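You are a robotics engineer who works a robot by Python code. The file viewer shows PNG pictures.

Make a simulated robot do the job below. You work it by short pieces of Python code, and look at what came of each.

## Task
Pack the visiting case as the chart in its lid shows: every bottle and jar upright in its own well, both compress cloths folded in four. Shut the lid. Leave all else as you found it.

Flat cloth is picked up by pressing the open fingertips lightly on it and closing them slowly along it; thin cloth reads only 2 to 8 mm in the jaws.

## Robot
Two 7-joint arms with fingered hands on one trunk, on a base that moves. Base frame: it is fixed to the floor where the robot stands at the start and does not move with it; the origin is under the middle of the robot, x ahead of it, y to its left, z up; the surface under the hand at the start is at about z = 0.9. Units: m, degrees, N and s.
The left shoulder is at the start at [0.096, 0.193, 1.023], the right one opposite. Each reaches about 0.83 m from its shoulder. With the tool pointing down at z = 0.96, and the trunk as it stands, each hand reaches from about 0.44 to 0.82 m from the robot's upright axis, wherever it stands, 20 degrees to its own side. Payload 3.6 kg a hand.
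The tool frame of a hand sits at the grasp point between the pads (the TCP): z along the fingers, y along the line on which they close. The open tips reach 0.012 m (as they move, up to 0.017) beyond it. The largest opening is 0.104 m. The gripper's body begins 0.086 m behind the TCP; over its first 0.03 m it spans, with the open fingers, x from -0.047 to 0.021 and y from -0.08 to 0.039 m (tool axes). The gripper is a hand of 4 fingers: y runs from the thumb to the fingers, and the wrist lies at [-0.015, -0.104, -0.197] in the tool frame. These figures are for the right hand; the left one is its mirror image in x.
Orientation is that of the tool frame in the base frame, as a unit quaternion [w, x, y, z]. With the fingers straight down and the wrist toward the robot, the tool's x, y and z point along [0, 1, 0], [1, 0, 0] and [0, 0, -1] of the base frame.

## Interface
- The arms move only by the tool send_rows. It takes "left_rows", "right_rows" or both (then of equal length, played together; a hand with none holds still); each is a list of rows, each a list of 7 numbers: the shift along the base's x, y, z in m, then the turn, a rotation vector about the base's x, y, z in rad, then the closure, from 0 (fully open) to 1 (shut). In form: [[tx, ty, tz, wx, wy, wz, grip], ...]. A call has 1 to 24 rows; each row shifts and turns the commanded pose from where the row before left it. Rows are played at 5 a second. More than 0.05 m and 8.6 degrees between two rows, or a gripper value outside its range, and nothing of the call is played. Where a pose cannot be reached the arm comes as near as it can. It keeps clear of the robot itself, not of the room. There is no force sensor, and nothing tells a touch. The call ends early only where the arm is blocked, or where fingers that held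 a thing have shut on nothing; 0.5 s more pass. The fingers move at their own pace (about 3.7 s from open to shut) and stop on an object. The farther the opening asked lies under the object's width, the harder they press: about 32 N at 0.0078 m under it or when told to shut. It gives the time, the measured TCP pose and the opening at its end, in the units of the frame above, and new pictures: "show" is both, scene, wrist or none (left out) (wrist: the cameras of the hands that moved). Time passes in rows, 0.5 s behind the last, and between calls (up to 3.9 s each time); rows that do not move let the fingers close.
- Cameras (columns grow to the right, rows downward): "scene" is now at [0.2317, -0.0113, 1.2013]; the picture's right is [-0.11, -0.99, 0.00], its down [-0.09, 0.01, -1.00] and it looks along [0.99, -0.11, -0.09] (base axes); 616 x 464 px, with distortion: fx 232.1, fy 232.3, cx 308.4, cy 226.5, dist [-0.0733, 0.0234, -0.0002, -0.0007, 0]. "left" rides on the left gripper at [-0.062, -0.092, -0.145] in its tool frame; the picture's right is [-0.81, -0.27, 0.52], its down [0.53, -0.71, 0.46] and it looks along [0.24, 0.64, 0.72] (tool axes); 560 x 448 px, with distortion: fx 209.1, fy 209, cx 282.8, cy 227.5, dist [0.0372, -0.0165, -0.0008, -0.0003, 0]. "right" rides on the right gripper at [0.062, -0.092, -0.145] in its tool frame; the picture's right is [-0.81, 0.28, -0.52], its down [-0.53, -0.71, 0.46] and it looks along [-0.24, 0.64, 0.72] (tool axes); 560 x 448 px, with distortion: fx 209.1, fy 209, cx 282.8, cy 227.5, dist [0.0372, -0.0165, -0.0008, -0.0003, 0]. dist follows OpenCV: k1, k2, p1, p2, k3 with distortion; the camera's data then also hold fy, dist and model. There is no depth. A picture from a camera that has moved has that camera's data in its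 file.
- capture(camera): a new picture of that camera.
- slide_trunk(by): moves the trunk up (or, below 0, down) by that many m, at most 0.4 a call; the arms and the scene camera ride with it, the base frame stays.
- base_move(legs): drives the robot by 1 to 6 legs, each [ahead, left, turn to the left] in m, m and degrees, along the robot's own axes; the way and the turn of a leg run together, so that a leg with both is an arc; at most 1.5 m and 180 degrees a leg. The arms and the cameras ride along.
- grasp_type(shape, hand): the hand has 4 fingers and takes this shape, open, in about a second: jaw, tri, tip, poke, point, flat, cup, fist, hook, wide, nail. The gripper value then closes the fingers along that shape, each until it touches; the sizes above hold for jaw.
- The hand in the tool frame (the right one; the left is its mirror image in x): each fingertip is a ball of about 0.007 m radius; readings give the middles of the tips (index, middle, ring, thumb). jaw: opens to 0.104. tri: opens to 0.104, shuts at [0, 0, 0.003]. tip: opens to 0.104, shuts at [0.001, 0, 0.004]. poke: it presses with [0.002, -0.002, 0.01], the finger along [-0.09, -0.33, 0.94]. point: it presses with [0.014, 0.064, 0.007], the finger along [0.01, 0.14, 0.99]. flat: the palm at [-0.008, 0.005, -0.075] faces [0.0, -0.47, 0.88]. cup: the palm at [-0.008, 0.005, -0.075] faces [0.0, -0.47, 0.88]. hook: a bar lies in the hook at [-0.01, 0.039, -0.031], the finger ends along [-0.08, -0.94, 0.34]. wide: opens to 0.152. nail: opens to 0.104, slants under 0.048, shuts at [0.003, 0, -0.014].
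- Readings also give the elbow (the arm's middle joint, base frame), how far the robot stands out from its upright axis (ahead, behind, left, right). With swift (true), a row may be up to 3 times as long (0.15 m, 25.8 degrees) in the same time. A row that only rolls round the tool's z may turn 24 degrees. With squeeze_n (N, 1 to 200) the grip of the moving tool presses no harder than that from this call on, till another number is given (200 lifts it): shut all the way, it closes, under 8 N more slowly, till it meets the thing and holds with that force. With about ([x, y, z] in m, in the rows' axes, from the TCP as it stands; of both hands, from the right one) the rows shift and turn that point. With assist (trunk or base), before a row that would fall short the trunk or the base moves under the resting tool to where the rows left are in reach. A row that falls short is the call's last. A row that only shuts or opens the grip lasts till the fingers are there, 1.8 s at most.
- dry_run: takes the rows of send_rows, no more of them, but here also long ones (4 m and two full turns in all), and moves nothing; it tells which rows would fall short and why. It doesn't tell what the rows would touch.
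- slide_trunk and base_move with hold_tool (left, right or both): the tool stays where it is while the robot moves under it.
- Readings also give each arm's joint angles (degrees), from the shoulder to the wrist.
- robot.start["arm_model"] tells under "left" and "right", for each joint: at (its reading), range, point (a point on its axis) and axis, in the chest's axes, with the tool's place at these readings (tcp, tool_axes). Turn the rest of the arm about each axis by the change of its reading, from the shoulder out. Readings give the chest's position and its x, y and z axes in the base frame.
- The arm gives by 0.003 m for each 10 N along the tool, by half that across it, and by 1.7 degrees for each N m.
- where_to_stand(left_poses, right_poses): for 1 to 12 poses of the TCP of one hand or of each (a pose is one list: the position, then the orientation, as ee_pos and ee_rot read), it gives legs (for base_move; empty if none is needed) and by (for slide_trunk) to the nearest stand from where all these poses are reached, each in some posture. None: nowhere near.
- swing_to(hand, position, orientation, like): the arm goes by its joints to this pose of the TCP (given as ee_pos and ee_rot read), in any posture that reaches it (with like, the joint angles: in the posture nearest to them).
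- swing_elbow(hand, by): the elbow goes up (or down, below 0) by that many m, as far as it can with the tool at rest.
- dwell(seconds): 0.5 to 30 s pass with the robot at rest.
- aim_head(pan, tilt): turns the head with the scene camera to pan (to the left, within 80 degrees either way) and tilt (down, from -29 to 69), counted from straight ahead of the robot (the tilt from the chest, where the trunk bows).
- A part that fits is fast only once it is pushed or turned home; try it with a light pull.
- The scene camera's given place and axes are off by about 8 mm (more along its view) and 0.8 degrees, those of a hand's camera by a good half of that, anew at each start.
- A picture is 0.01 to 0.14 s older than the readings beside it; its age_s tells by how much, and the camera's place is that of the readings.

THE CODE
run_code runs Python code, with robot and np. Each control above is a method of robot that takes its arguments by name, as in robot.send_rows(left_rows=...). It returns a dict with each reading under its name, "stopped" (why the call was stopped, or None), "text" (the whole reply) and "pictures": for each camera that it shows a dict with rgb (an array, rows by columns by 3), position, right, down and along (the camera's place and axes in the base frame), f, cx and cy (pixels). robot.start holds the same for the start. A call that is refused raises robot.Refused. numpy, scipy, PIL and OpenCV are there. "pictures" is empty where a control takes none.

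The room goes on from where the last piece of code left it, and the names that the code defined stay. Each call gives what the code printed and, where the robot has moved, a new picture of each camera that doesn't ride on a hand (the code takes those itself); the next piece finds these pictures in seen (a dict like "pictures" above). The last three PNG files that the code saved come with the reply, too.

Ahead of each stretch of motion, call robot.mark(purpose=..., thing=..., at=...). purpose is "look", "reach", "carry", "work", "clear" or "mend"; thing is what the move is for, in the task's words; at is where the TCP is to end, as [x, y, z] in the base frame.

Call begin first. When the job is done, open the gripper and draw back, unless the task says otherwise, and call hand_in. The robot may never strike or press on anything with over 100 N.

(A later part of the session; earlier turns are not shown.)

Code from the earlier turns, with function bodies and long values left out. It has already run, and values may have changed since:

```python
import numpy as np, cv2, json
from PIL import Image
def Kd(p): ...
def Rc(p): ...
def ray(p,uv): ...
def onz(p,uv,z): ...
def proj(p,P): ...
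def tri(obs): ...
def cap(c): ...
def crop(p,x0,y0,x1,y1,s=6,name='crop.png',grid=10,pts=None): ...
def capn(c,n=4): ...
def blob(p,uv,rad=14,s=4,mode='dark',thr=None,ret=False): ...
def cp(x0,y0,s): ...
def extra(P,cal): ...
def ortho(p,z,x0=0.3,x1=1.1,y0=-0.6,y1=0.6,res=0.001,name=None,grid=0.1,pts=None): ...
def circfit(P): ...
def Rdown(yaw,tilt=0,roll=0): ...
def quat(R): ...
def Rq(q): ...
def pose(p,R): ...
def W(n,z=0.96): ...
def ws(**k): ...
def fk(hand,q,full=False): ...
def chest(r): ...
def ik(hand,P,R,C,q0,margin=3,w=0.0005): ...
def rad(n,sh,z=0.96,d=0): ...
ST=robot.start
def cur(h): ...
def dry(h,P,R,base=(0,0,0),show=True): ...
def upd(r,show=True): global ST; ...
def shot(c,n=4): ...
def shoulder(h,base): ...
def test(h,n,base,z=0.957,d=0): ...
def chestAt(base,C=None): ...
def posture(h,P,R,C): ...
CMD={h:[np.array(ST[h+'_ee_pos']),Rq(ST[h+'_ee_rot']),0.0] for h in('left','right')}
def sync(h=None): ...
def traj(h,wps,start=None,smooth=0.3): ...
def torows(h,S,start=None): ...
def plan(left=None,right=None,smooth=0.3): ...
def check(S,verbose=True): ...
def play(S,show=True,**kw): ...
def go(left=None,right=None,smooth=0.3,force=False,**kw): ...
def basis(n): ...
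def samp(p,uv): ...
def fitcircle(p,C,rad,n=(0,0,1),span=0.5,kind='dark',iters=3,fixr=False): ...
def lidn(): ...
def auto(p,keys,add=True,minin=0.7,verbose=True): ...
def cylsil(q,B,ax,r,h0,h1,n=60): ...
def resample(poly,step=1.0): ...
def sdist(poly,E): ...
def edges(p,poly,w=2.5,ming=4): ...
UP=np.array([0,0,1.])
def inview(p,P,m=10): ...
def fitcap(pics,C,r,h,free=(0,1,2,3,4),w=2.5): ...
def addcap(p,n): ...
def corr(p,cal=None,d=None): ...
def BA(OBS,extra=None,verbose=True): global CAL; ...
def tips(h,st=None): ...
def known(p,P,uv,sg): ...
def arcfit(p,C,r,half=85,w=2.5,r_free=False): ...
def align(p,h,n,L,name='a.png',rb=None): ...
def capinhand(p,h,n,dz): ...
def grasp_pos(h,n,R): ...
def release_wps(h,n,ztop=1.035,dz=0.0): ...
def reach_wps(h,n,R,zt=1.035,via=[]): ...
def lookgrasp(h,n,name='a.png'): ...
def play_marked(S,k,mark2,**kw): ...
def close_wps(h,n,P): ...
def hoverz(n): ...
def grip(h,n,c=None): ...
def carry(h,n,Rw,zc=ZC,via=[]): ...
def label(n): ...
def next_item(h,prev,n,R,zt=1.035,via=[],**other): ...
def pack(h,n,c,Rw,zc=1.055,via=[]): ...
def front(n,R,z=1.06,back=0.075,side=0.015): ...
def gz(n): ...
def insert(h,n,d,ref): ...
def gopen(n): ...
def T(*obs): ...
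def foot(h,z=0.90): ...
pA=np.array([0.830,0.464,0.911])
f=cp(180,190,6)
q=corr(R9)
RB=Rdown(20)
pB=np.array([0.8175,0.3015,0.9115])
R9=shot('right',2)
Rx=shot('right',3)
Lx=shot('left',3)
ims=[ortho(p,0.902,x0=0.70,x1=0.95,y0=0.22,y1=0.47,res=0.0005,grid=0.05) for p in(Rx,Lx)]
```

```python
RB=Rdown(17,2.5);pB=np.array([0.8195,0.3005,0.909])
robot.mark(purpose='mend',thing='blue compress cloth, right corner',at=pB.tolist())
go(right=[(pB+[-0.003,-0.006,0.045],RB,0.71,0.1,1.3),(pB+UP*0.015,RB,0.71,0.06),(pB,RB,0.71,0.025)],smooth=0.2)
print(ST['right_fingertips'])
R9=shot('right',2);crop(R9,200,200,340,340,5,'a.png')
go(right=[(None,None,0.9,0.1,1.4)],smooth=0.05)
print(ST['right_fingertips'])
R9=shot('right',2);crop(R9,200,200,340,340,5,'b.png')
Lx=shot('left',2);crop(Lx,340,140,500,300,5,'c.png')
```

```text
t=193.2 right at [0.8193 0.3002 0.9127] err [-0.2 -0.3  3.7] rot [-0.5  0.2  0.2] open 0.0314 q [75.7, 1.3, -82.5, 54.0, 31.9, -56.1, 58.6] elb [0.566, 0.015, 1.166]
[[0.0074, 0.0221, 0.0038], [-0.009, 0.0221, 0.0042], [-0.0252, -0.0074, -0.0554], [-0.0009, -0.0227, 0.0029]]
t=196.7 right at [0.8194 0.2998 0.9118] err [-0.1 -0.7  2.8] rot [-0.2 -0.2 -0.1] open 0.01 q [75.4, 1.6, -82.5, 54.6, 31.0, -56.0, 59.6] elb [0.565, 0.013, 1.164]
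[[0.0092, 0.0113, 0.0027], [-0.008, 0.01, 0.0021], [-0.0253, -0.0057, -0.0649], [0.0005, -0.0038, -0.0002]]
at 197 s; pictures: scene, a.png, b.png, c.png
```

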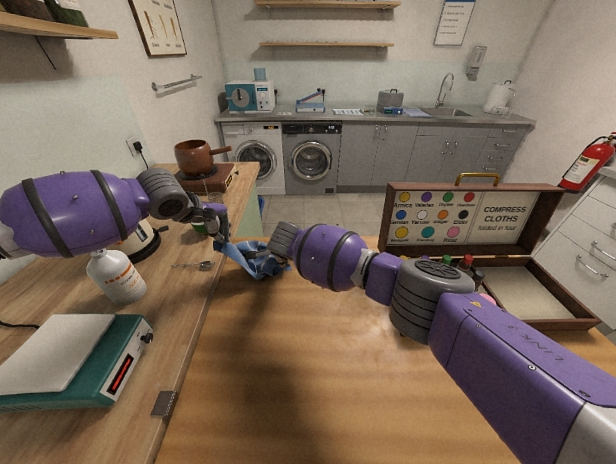

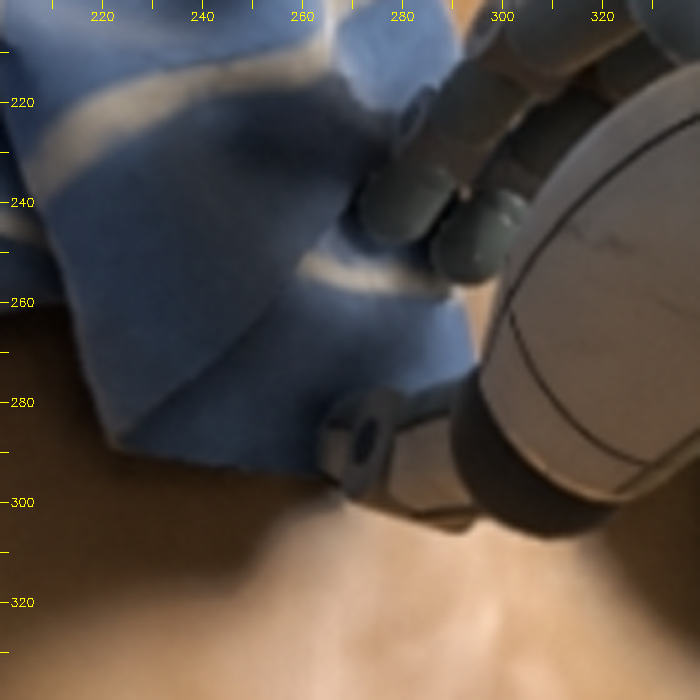

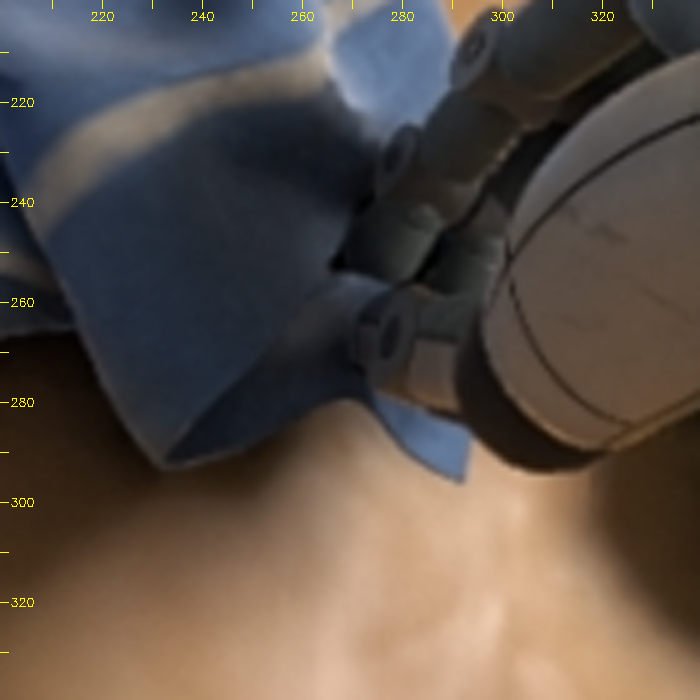

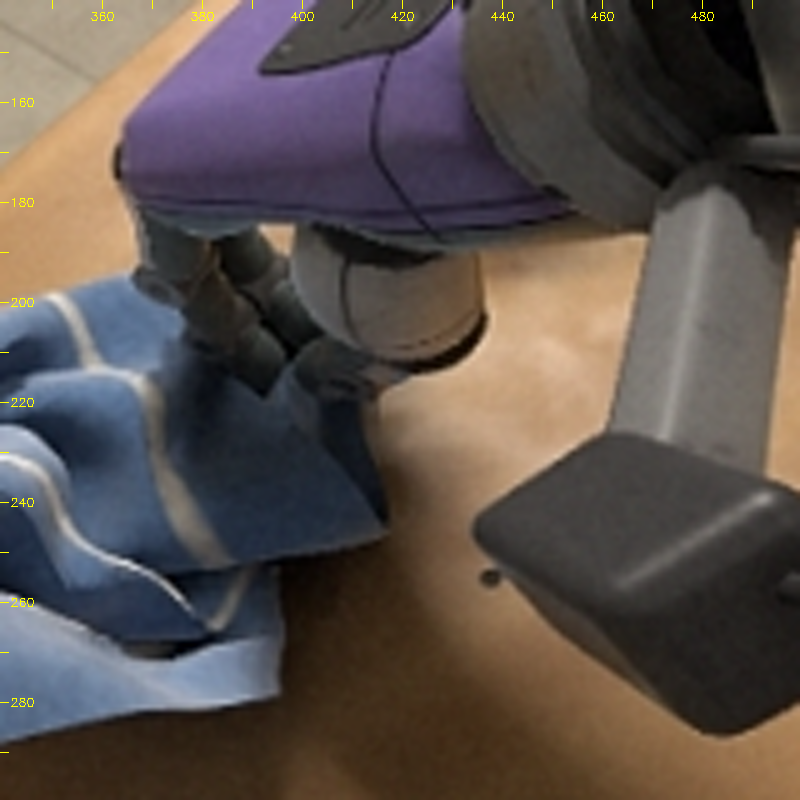

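```python
HD=10.0;U=np.array([np.cos(np.radians(HD)),np.sin(np.radians(HD)),0]);V=np.array([-U[1],U[0],0])
def uvz(u,v,z): return U*u+V*v+UP*z
def toUV(P): P=np.array(P);return np.stack([P@U,P@V,P[...,2]],-1)
print(toUV(CMD['left'][0]),toUV(CMD['right'][0]))
robot.mark(purpose='work',thing='blue compress cloth: lift and spread',at=uvz(0.72,0.07,1.17).tolist())
go(right=[(None,None,1.0,0.1,0.6),(pB+UP*0.03,None,1,0.06),(uvz(0.80,0.13,1.04),Rdown(17,0),1,0.12),(uvz(0.72,0.07,1.17),Rdown(15,10),1,0.12)],
   left=[(None,None,1,0.1,1.1),(uvz(0.80,0.30,1.06),Rdown(3),1,0.1,1.1),(uvz(0.72,0.26,1.17),Rdown(5,10),1,0.12,1.4)])
print(ST['left_fingertips'],ST['right_fingertips'])
Sx=shot('scene',3);Lx=shot('left',2);Rx=shot('right',2)
crop(Sx,170,130,400,330,5,'a.png');crop(Lx,200,100,560,448,2,'b.png',grid=20);crop(Rx,0,100,360,448,2,'c.png',grid=20)
```

```text
[0.82485909 0.3013428  1.04      ] [0.85923123 0.15363005 0.909     ]
t=201.4 left at [0.6644 0.3806 1.1706] err [ 0.5 -0.5  0.6] rot [-0.2 -0.   0.1] open 0.0 q [109.8, 61.7, -89.1, 128.9, 55.7, -73.1, 67.8] elb [0.348, 0.611, 1.322]
t=201.4 right at [0.6962 0.1931 1.17  ] err [-0.7 -0.9  0. ] rot [-0.4  0.1  0.2] open 0.0013 q [92.8, 29.1, -70.7, 121.4, 43.9, -98.8, 74.8] elb [0.593, -0.132, 1.263]
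[[-0.0086, 0.0063, 0.0042], [0.0099, 0.0049, 0.0012], [0.0258, -0.0038, -0.066], [0.0008, 0.0001, 0.0007]] [[0.0118, 0.0058, 0.0019], [-0.0103, 0.0088, 0.0043], [-0.0244, -0.0041, -0.0657], [0.0001, 0.0009, 0.0]]
at 202 s; pictures: scene, a.png, b.png, c.png
```

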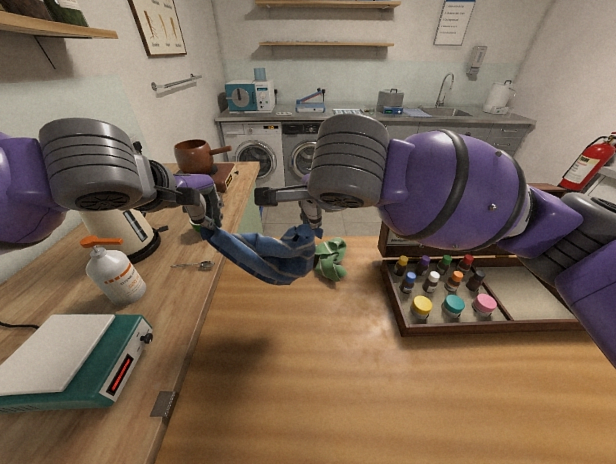

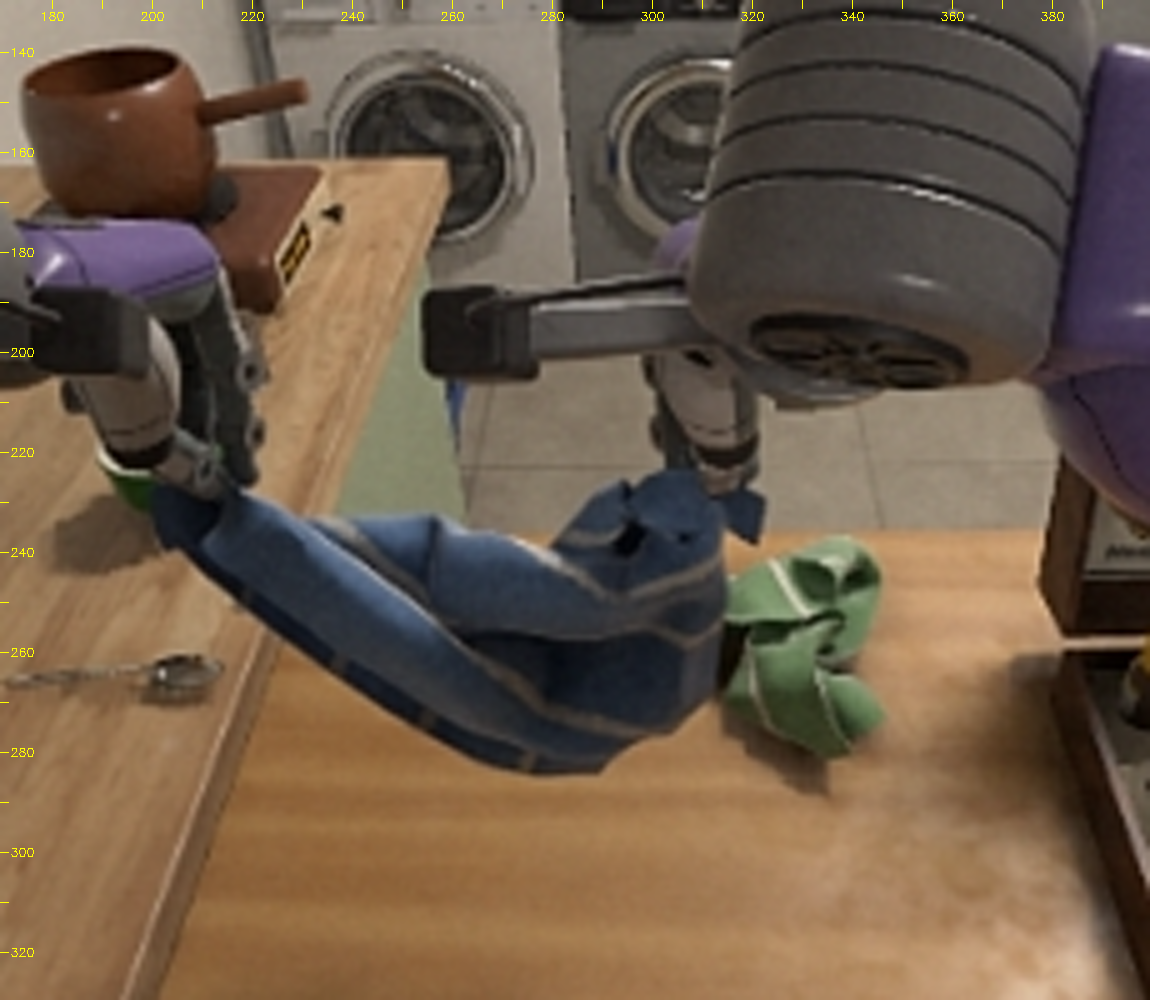

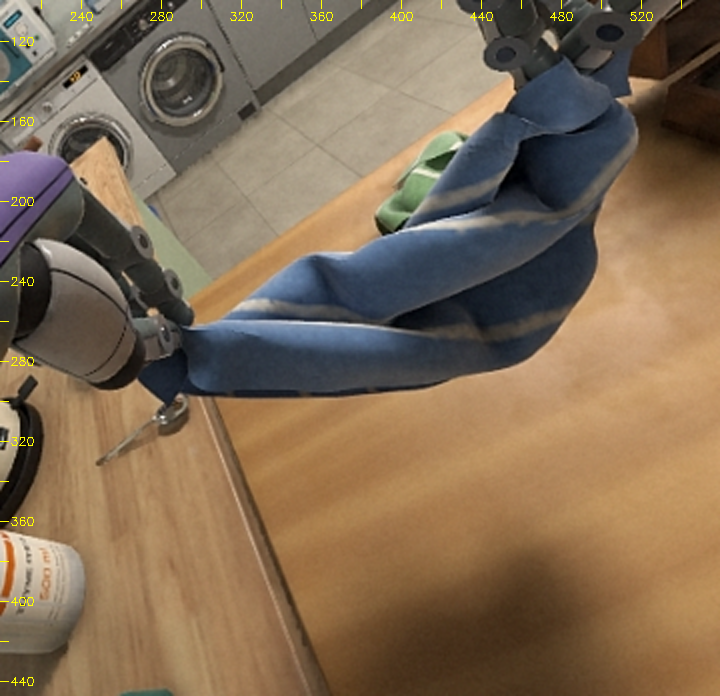

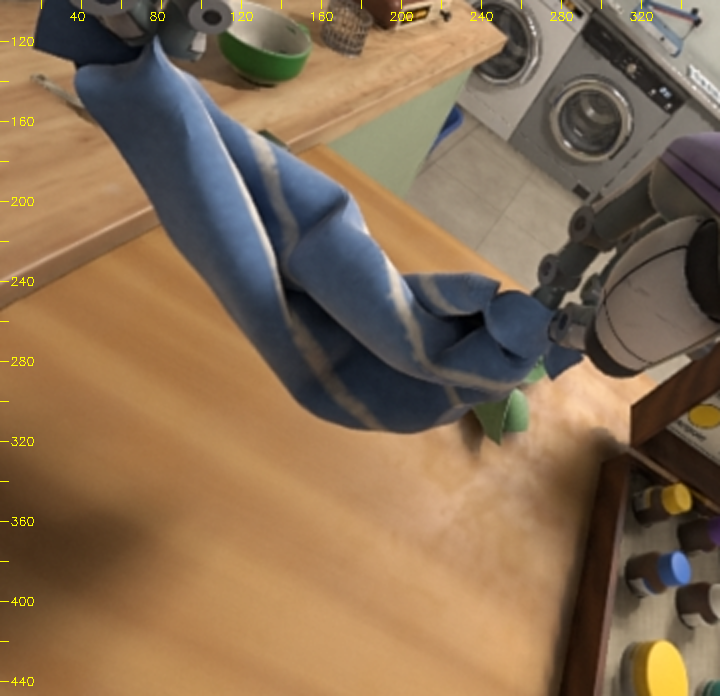

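```python
def bright(p,g=0.65):
    q=dict(p);q['rgb']=(255*(p['rgb']/255.)**g).astype(np.uint8);return q
Sx=shot('scene',8);Lx=shot('left',8);Rx=shot('right',8)
crop(bright(Sx),195,210,335,295,8,'a.png');crop(bright(Lx),370,110,530,305,6,'b.png');crop(bright(Rx),130,200,310,330,6,'c.png')
```

```text
at 209 s; pictures: a.png, b.png, c.png
```

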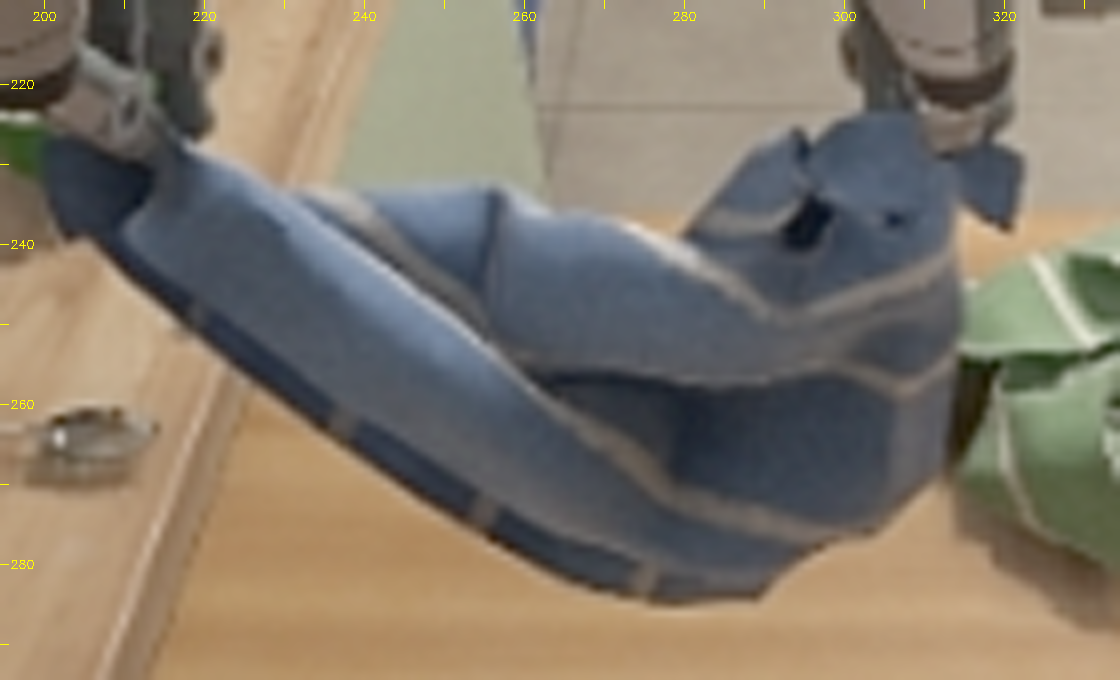

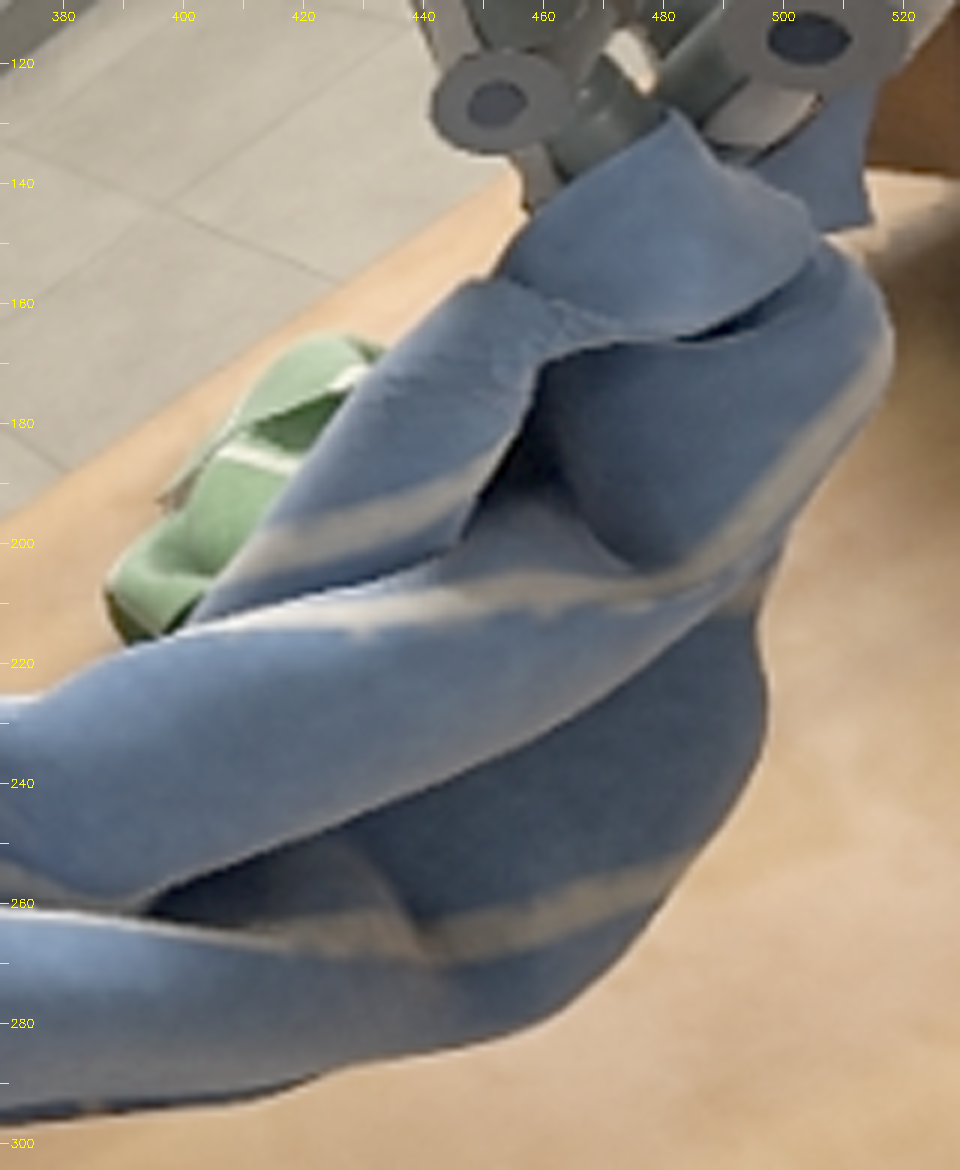

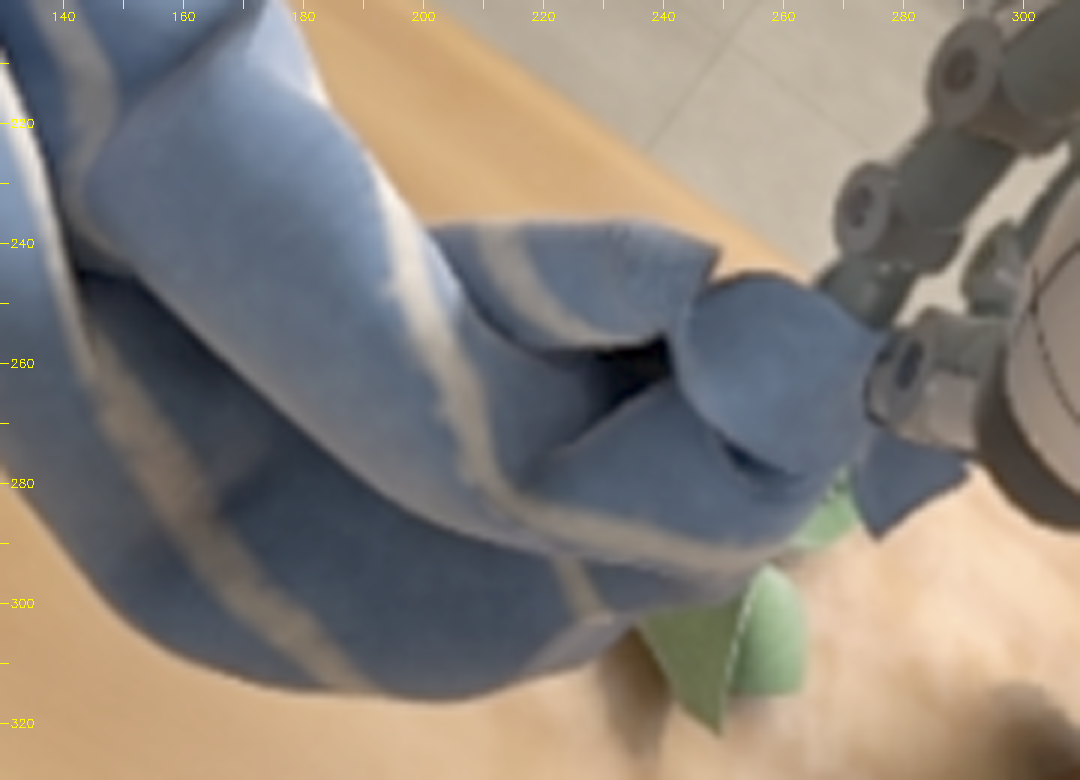

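```python
def views(n=3,box=(150,170,420,400),s=4):
    global Sx,Lx,Rx
    Sx=shot('scene',n);Lx=shot('left',n);Rx=shot('right',n)
    crop(bright(Sx,0.8),*box,s,'a.png');crop(bright(Lx,0.8),160,60,560,448,2,'b.png',grid=20);crop(bright(Rx,0.8),0,60,400,448,2,'c.png',grid=20)
go(right=[(uvz(0.71,0.015,1.19),Rdown(15,10),1,0.08)],left=[(uvz(0.71,0.26,1.19),Rdown(5,10),1,0.08,0.7)])
print(ST['left_fingertips'],ST['right_fingertips'])
views()
```

```text
t=214.1 left at [0.6546 0.3786 1.1903] err [ 0.5 -0.7  0.3] rot [-0.2 -0.   0.1] open 0.0 q [113.8, 62.2, -89.4, 130.1, 59.4, -74.6, 67.7] elb [0.343, 0.611, 1.334]
t=214.1 right at [0.6958 0.137  1.19  ] err [-0.8 -1.1  0. ] rot [-0.4  0.1  0.2] open 0.0013 q [93.4, 39.4, -66.6, 127.1, 49.6, -97.2, 71.2] elb [0.574, -0.186, 1.273]
[[-0.0086, 0.0063, 0.0042], [0.0099, 0.0049, 0.0012], [0.0258, -0.0038, -0.066], [0.0008, 0.0001, 0.0007]] [[0.0118, 0.0058, 0.0019], [-0.0103, 0.0088, 0.0043], [-0.0244, -0.0041, -0.0657], [0.0001, 0.0009, 0.0]]
at 215 s; pictures: scene, a.png, b.png, c.png
```

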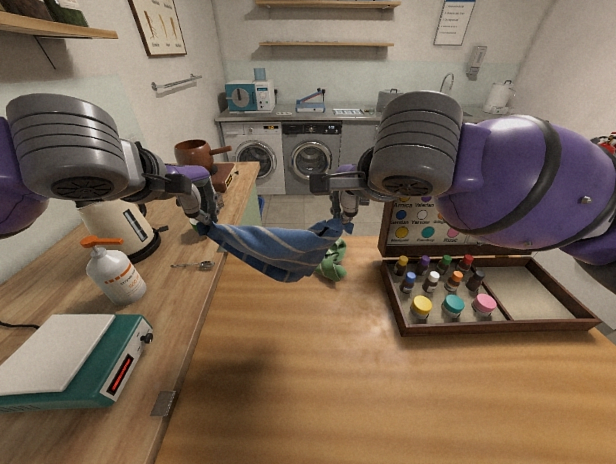

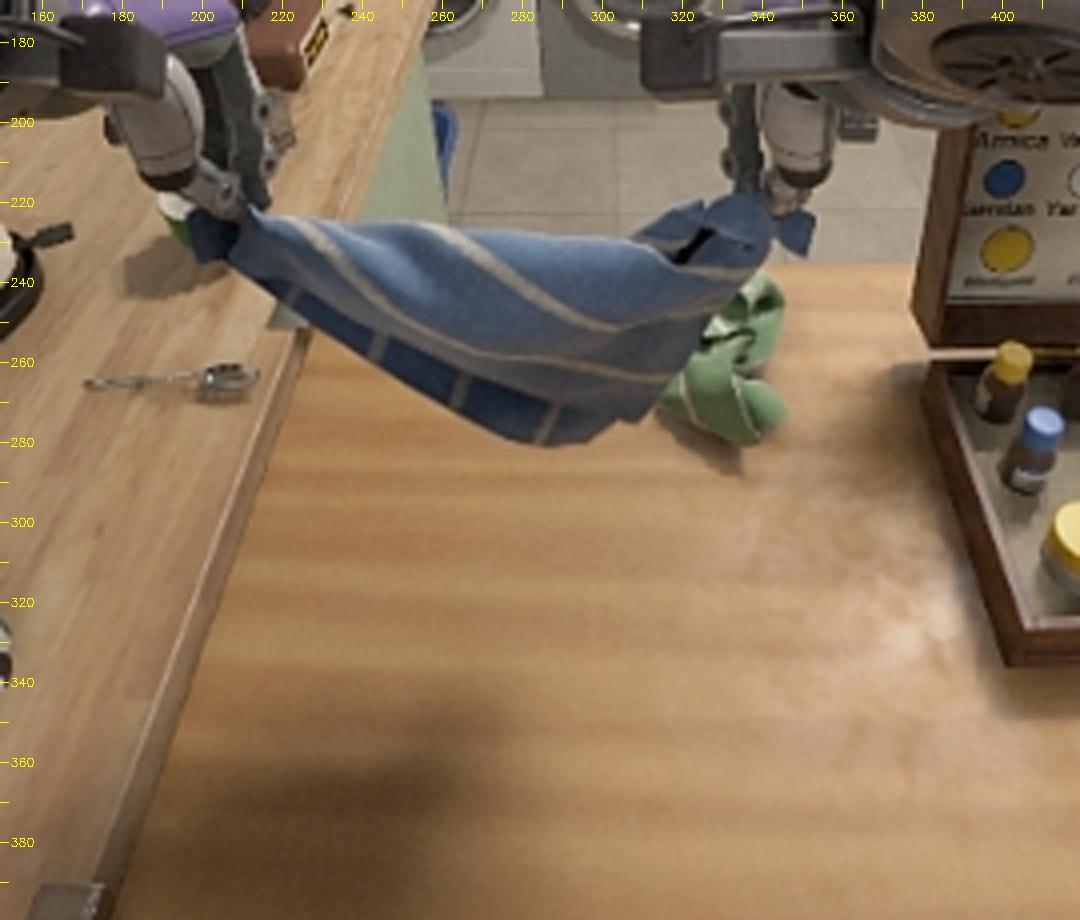

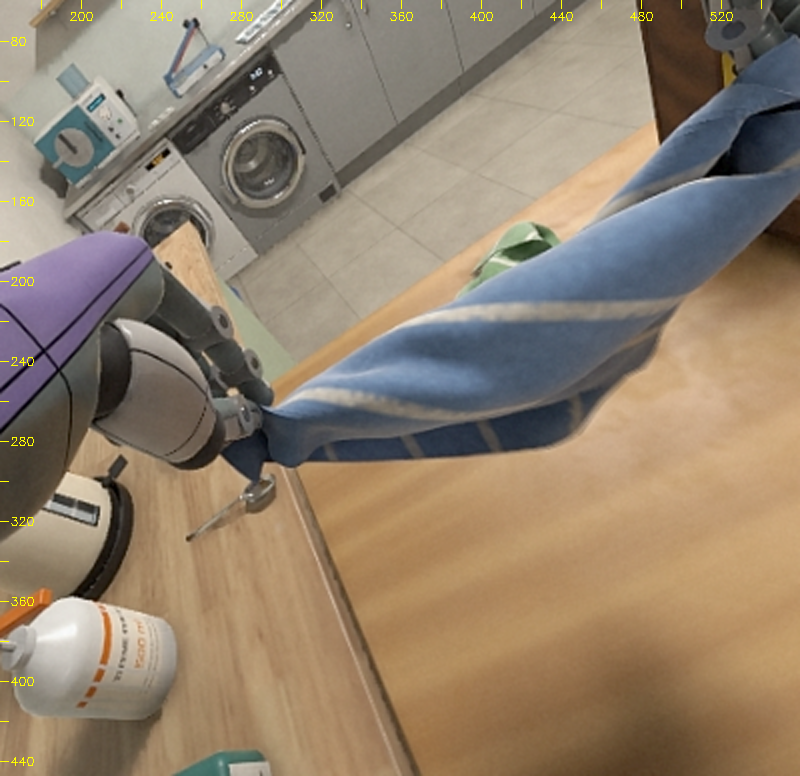

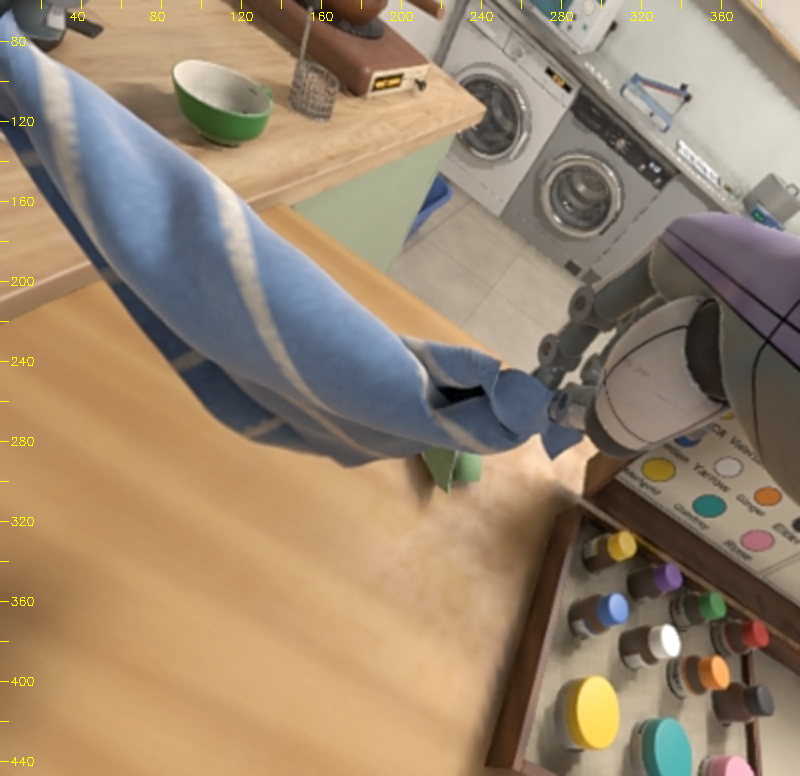

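```python
go(right=[(uvz(0.71,-0.025,1.19),Rdown(15,10),1,0.04)])
print(ST['left_fingertips'],ST['right_fingertips'],ST['left_ee_pos'])
views()
```

```text
t=217.9 right at [0.703  0.0979 1.1901] err [-0.6 -0.8  0.1] rot [-0.4  0.1  0.2] open 0.0013 q [91.6, 47.2, -64.0, 129.1, 51.6, -93.6, 67.0] elb [0.553, -0.223, 1.271]
[[-0.0086, 0.0063, 0.0042], [0.0099, 0.0049, 0.0012], [0.0258, -0.0038, -0.066], [0.0008, 0.0001, 0.0007]] [[0.0118, 0.0058, 0.0019], [-0.0103, 0.0088, 0.0043], [-0.0244, -0.0041, -0.0657], [0.0001, 0.0009, 0.0]] [0.6546, 0.3787, 1.1901]
at 218 s; pictures: scene, a.png, b.png, c.png
```

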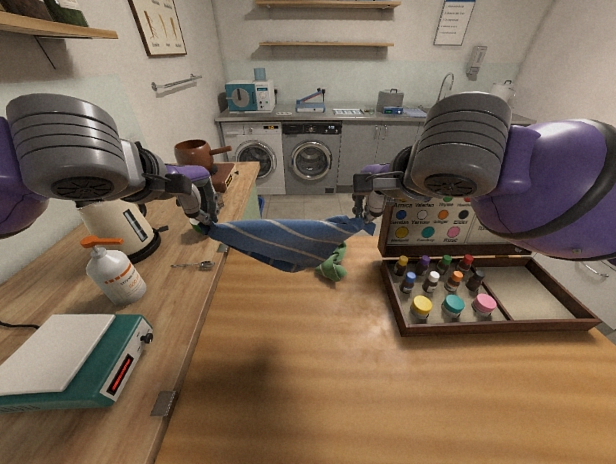

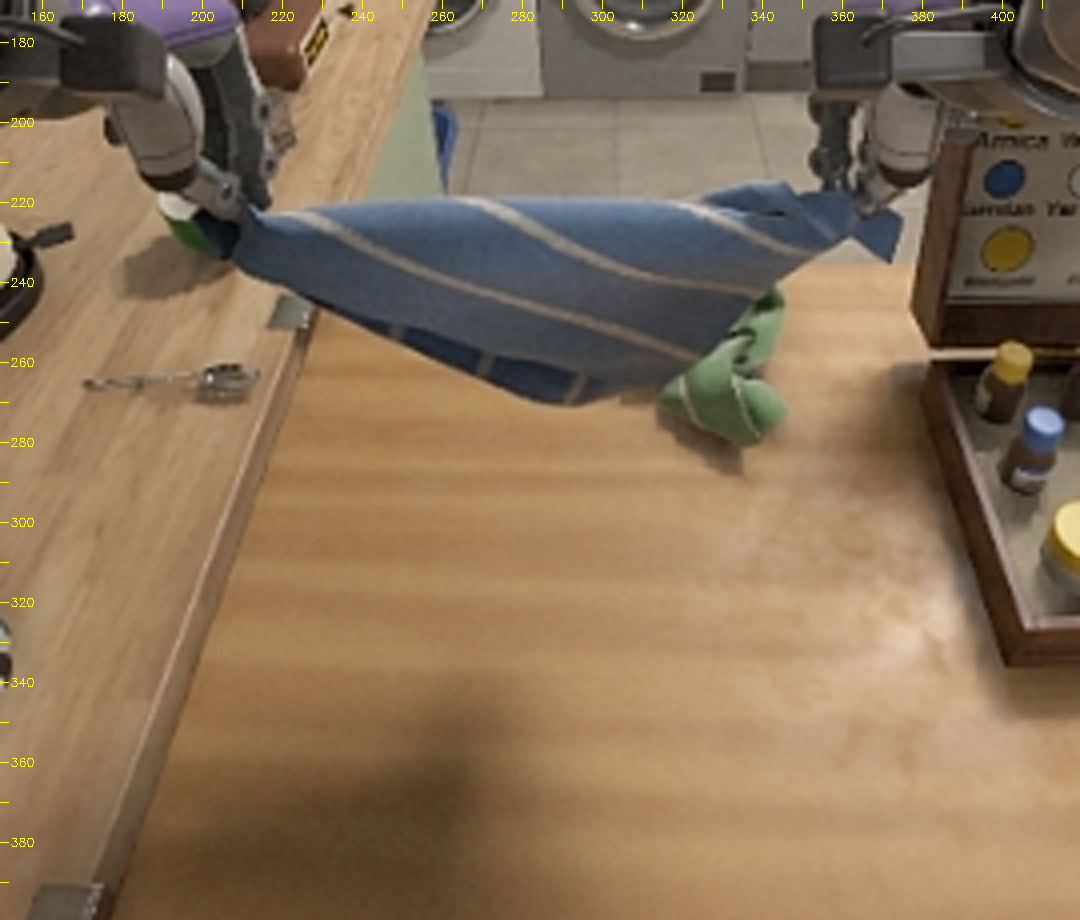

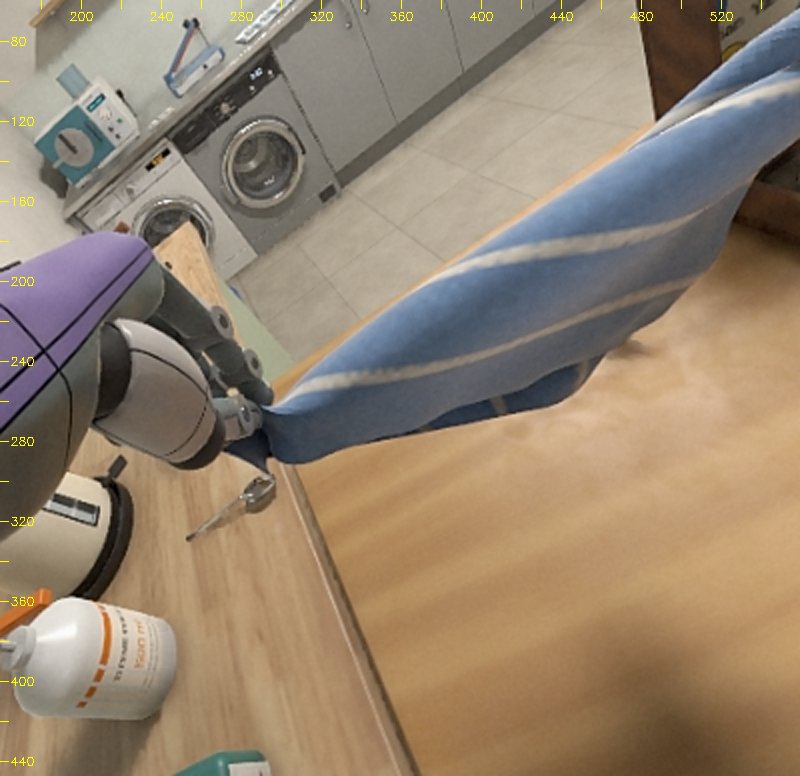

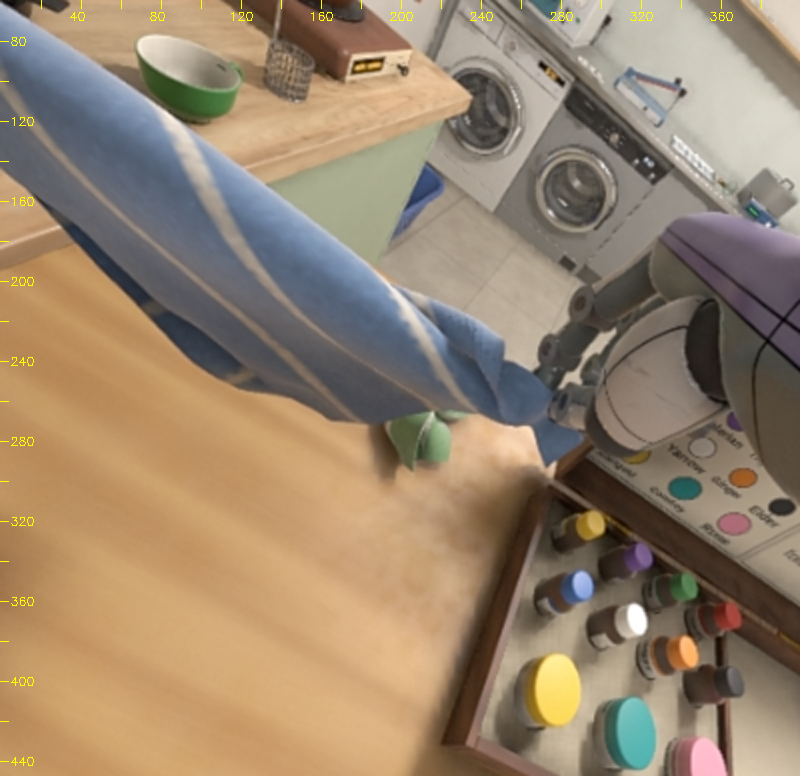

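```python
robot.mark(purpose='work',thing='blue compress cloth: let it hang from one corner',at=uvz(0.72,0.19,1.27).tolist())
go(left=[(uvz(0.72,0.19,1.27),Rdown(5,25),1,0.1,1.6)],
   right=[(uvz(0.71,0.02,1.07),Rdown(35,10),1,0.1,1.6),(None,None,0.7,0.1,1.1),(uvz(0.69,-0.04,1.10),Rdown(40,10),0.55,0.1)])
views(box=(150,140,420,400))
```

```text
t=223.6 left at [0.6769 0.3118 1.2701] err [ 0.8 -0.3  0.1] rot [-0.1 -0.2  0.1] open 0.0 q [117.9, 50.2, -84.3, 132.8, 49.4, -83.4, 79.8] elb [0.394, 0.578, 1.363]
t=223.6 right at [0.6855 0.0799 1.1004] err [-1.  -0.5  0.4] rot [-0.4 -0.3 -0.2] open 0.0449 q [79.9, 62.8, -70.0, 131.2, 52.8, -60.1, 42.8] elb [0.492, -0.289, 1.246]
at 225 s; pictures: scene, a.png, b.png, c.png
```

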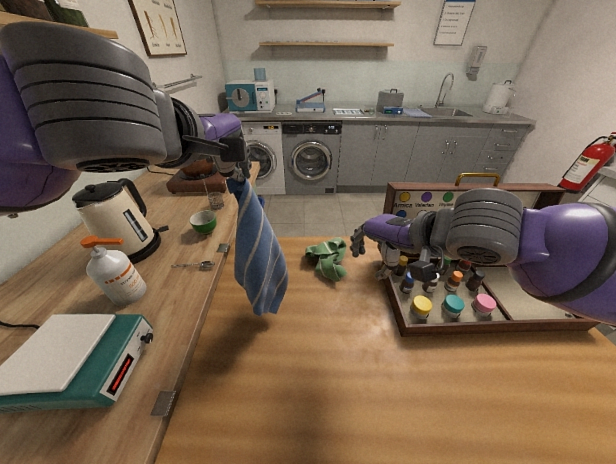

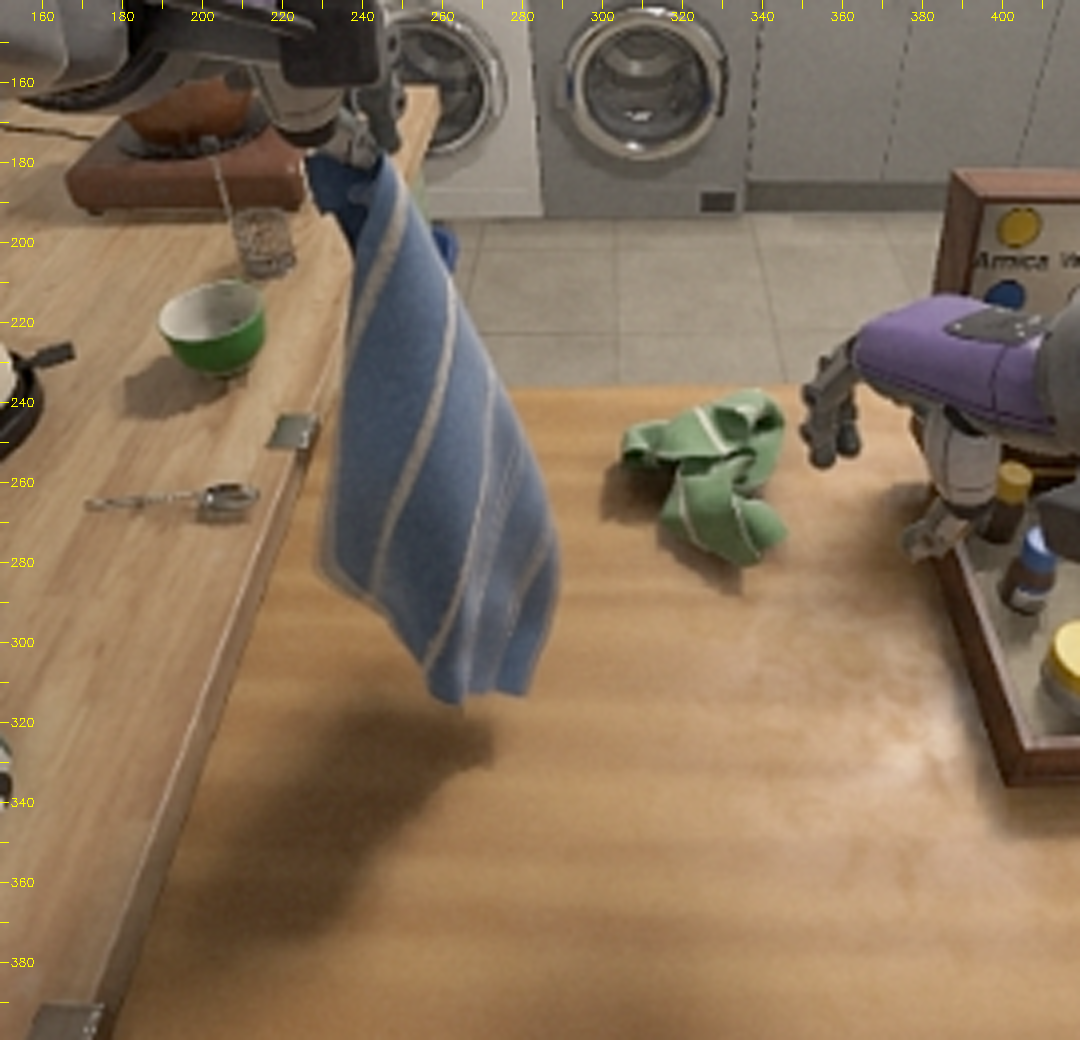

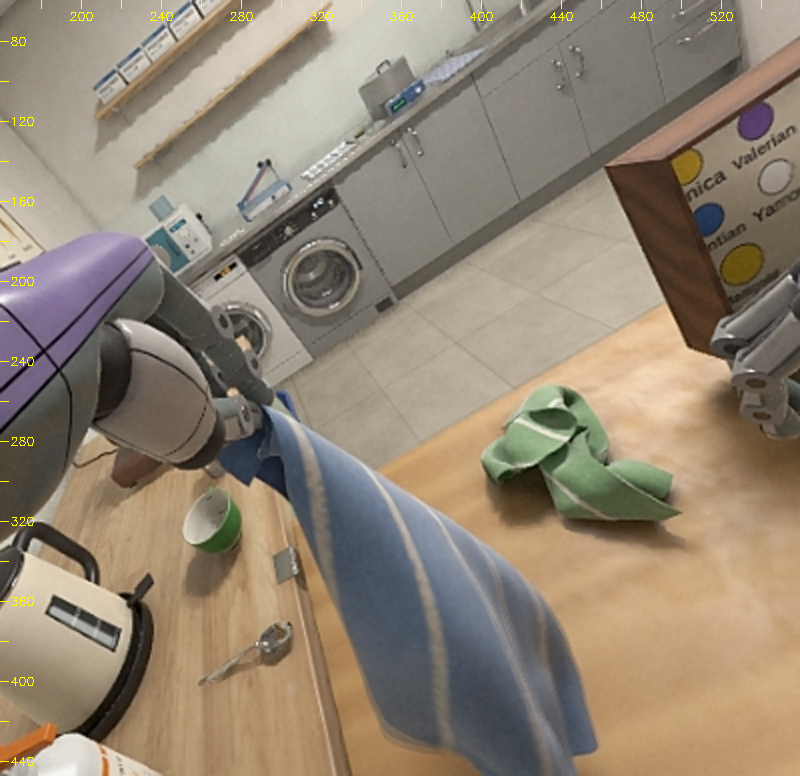

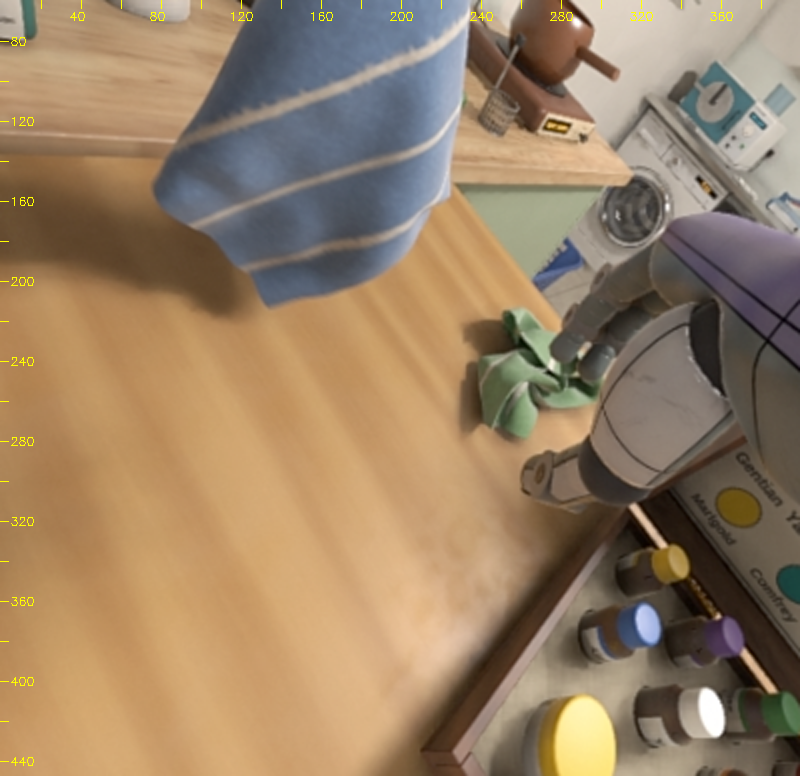

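```python
Sx=shot('scene',6);Lx=shot('left',6);Rx=shot('right',6)
crop(bright(Sx,0.8),215,165,305,325,6,'a.png');crop(bright(Lx,0.8),260,240,480,448,5,'b.png');crop(bright(Rx,0.8),60,0,260,225,5,'c.png')
```

```text
at 228 s; pictures: a.png, b.png, c.png
```

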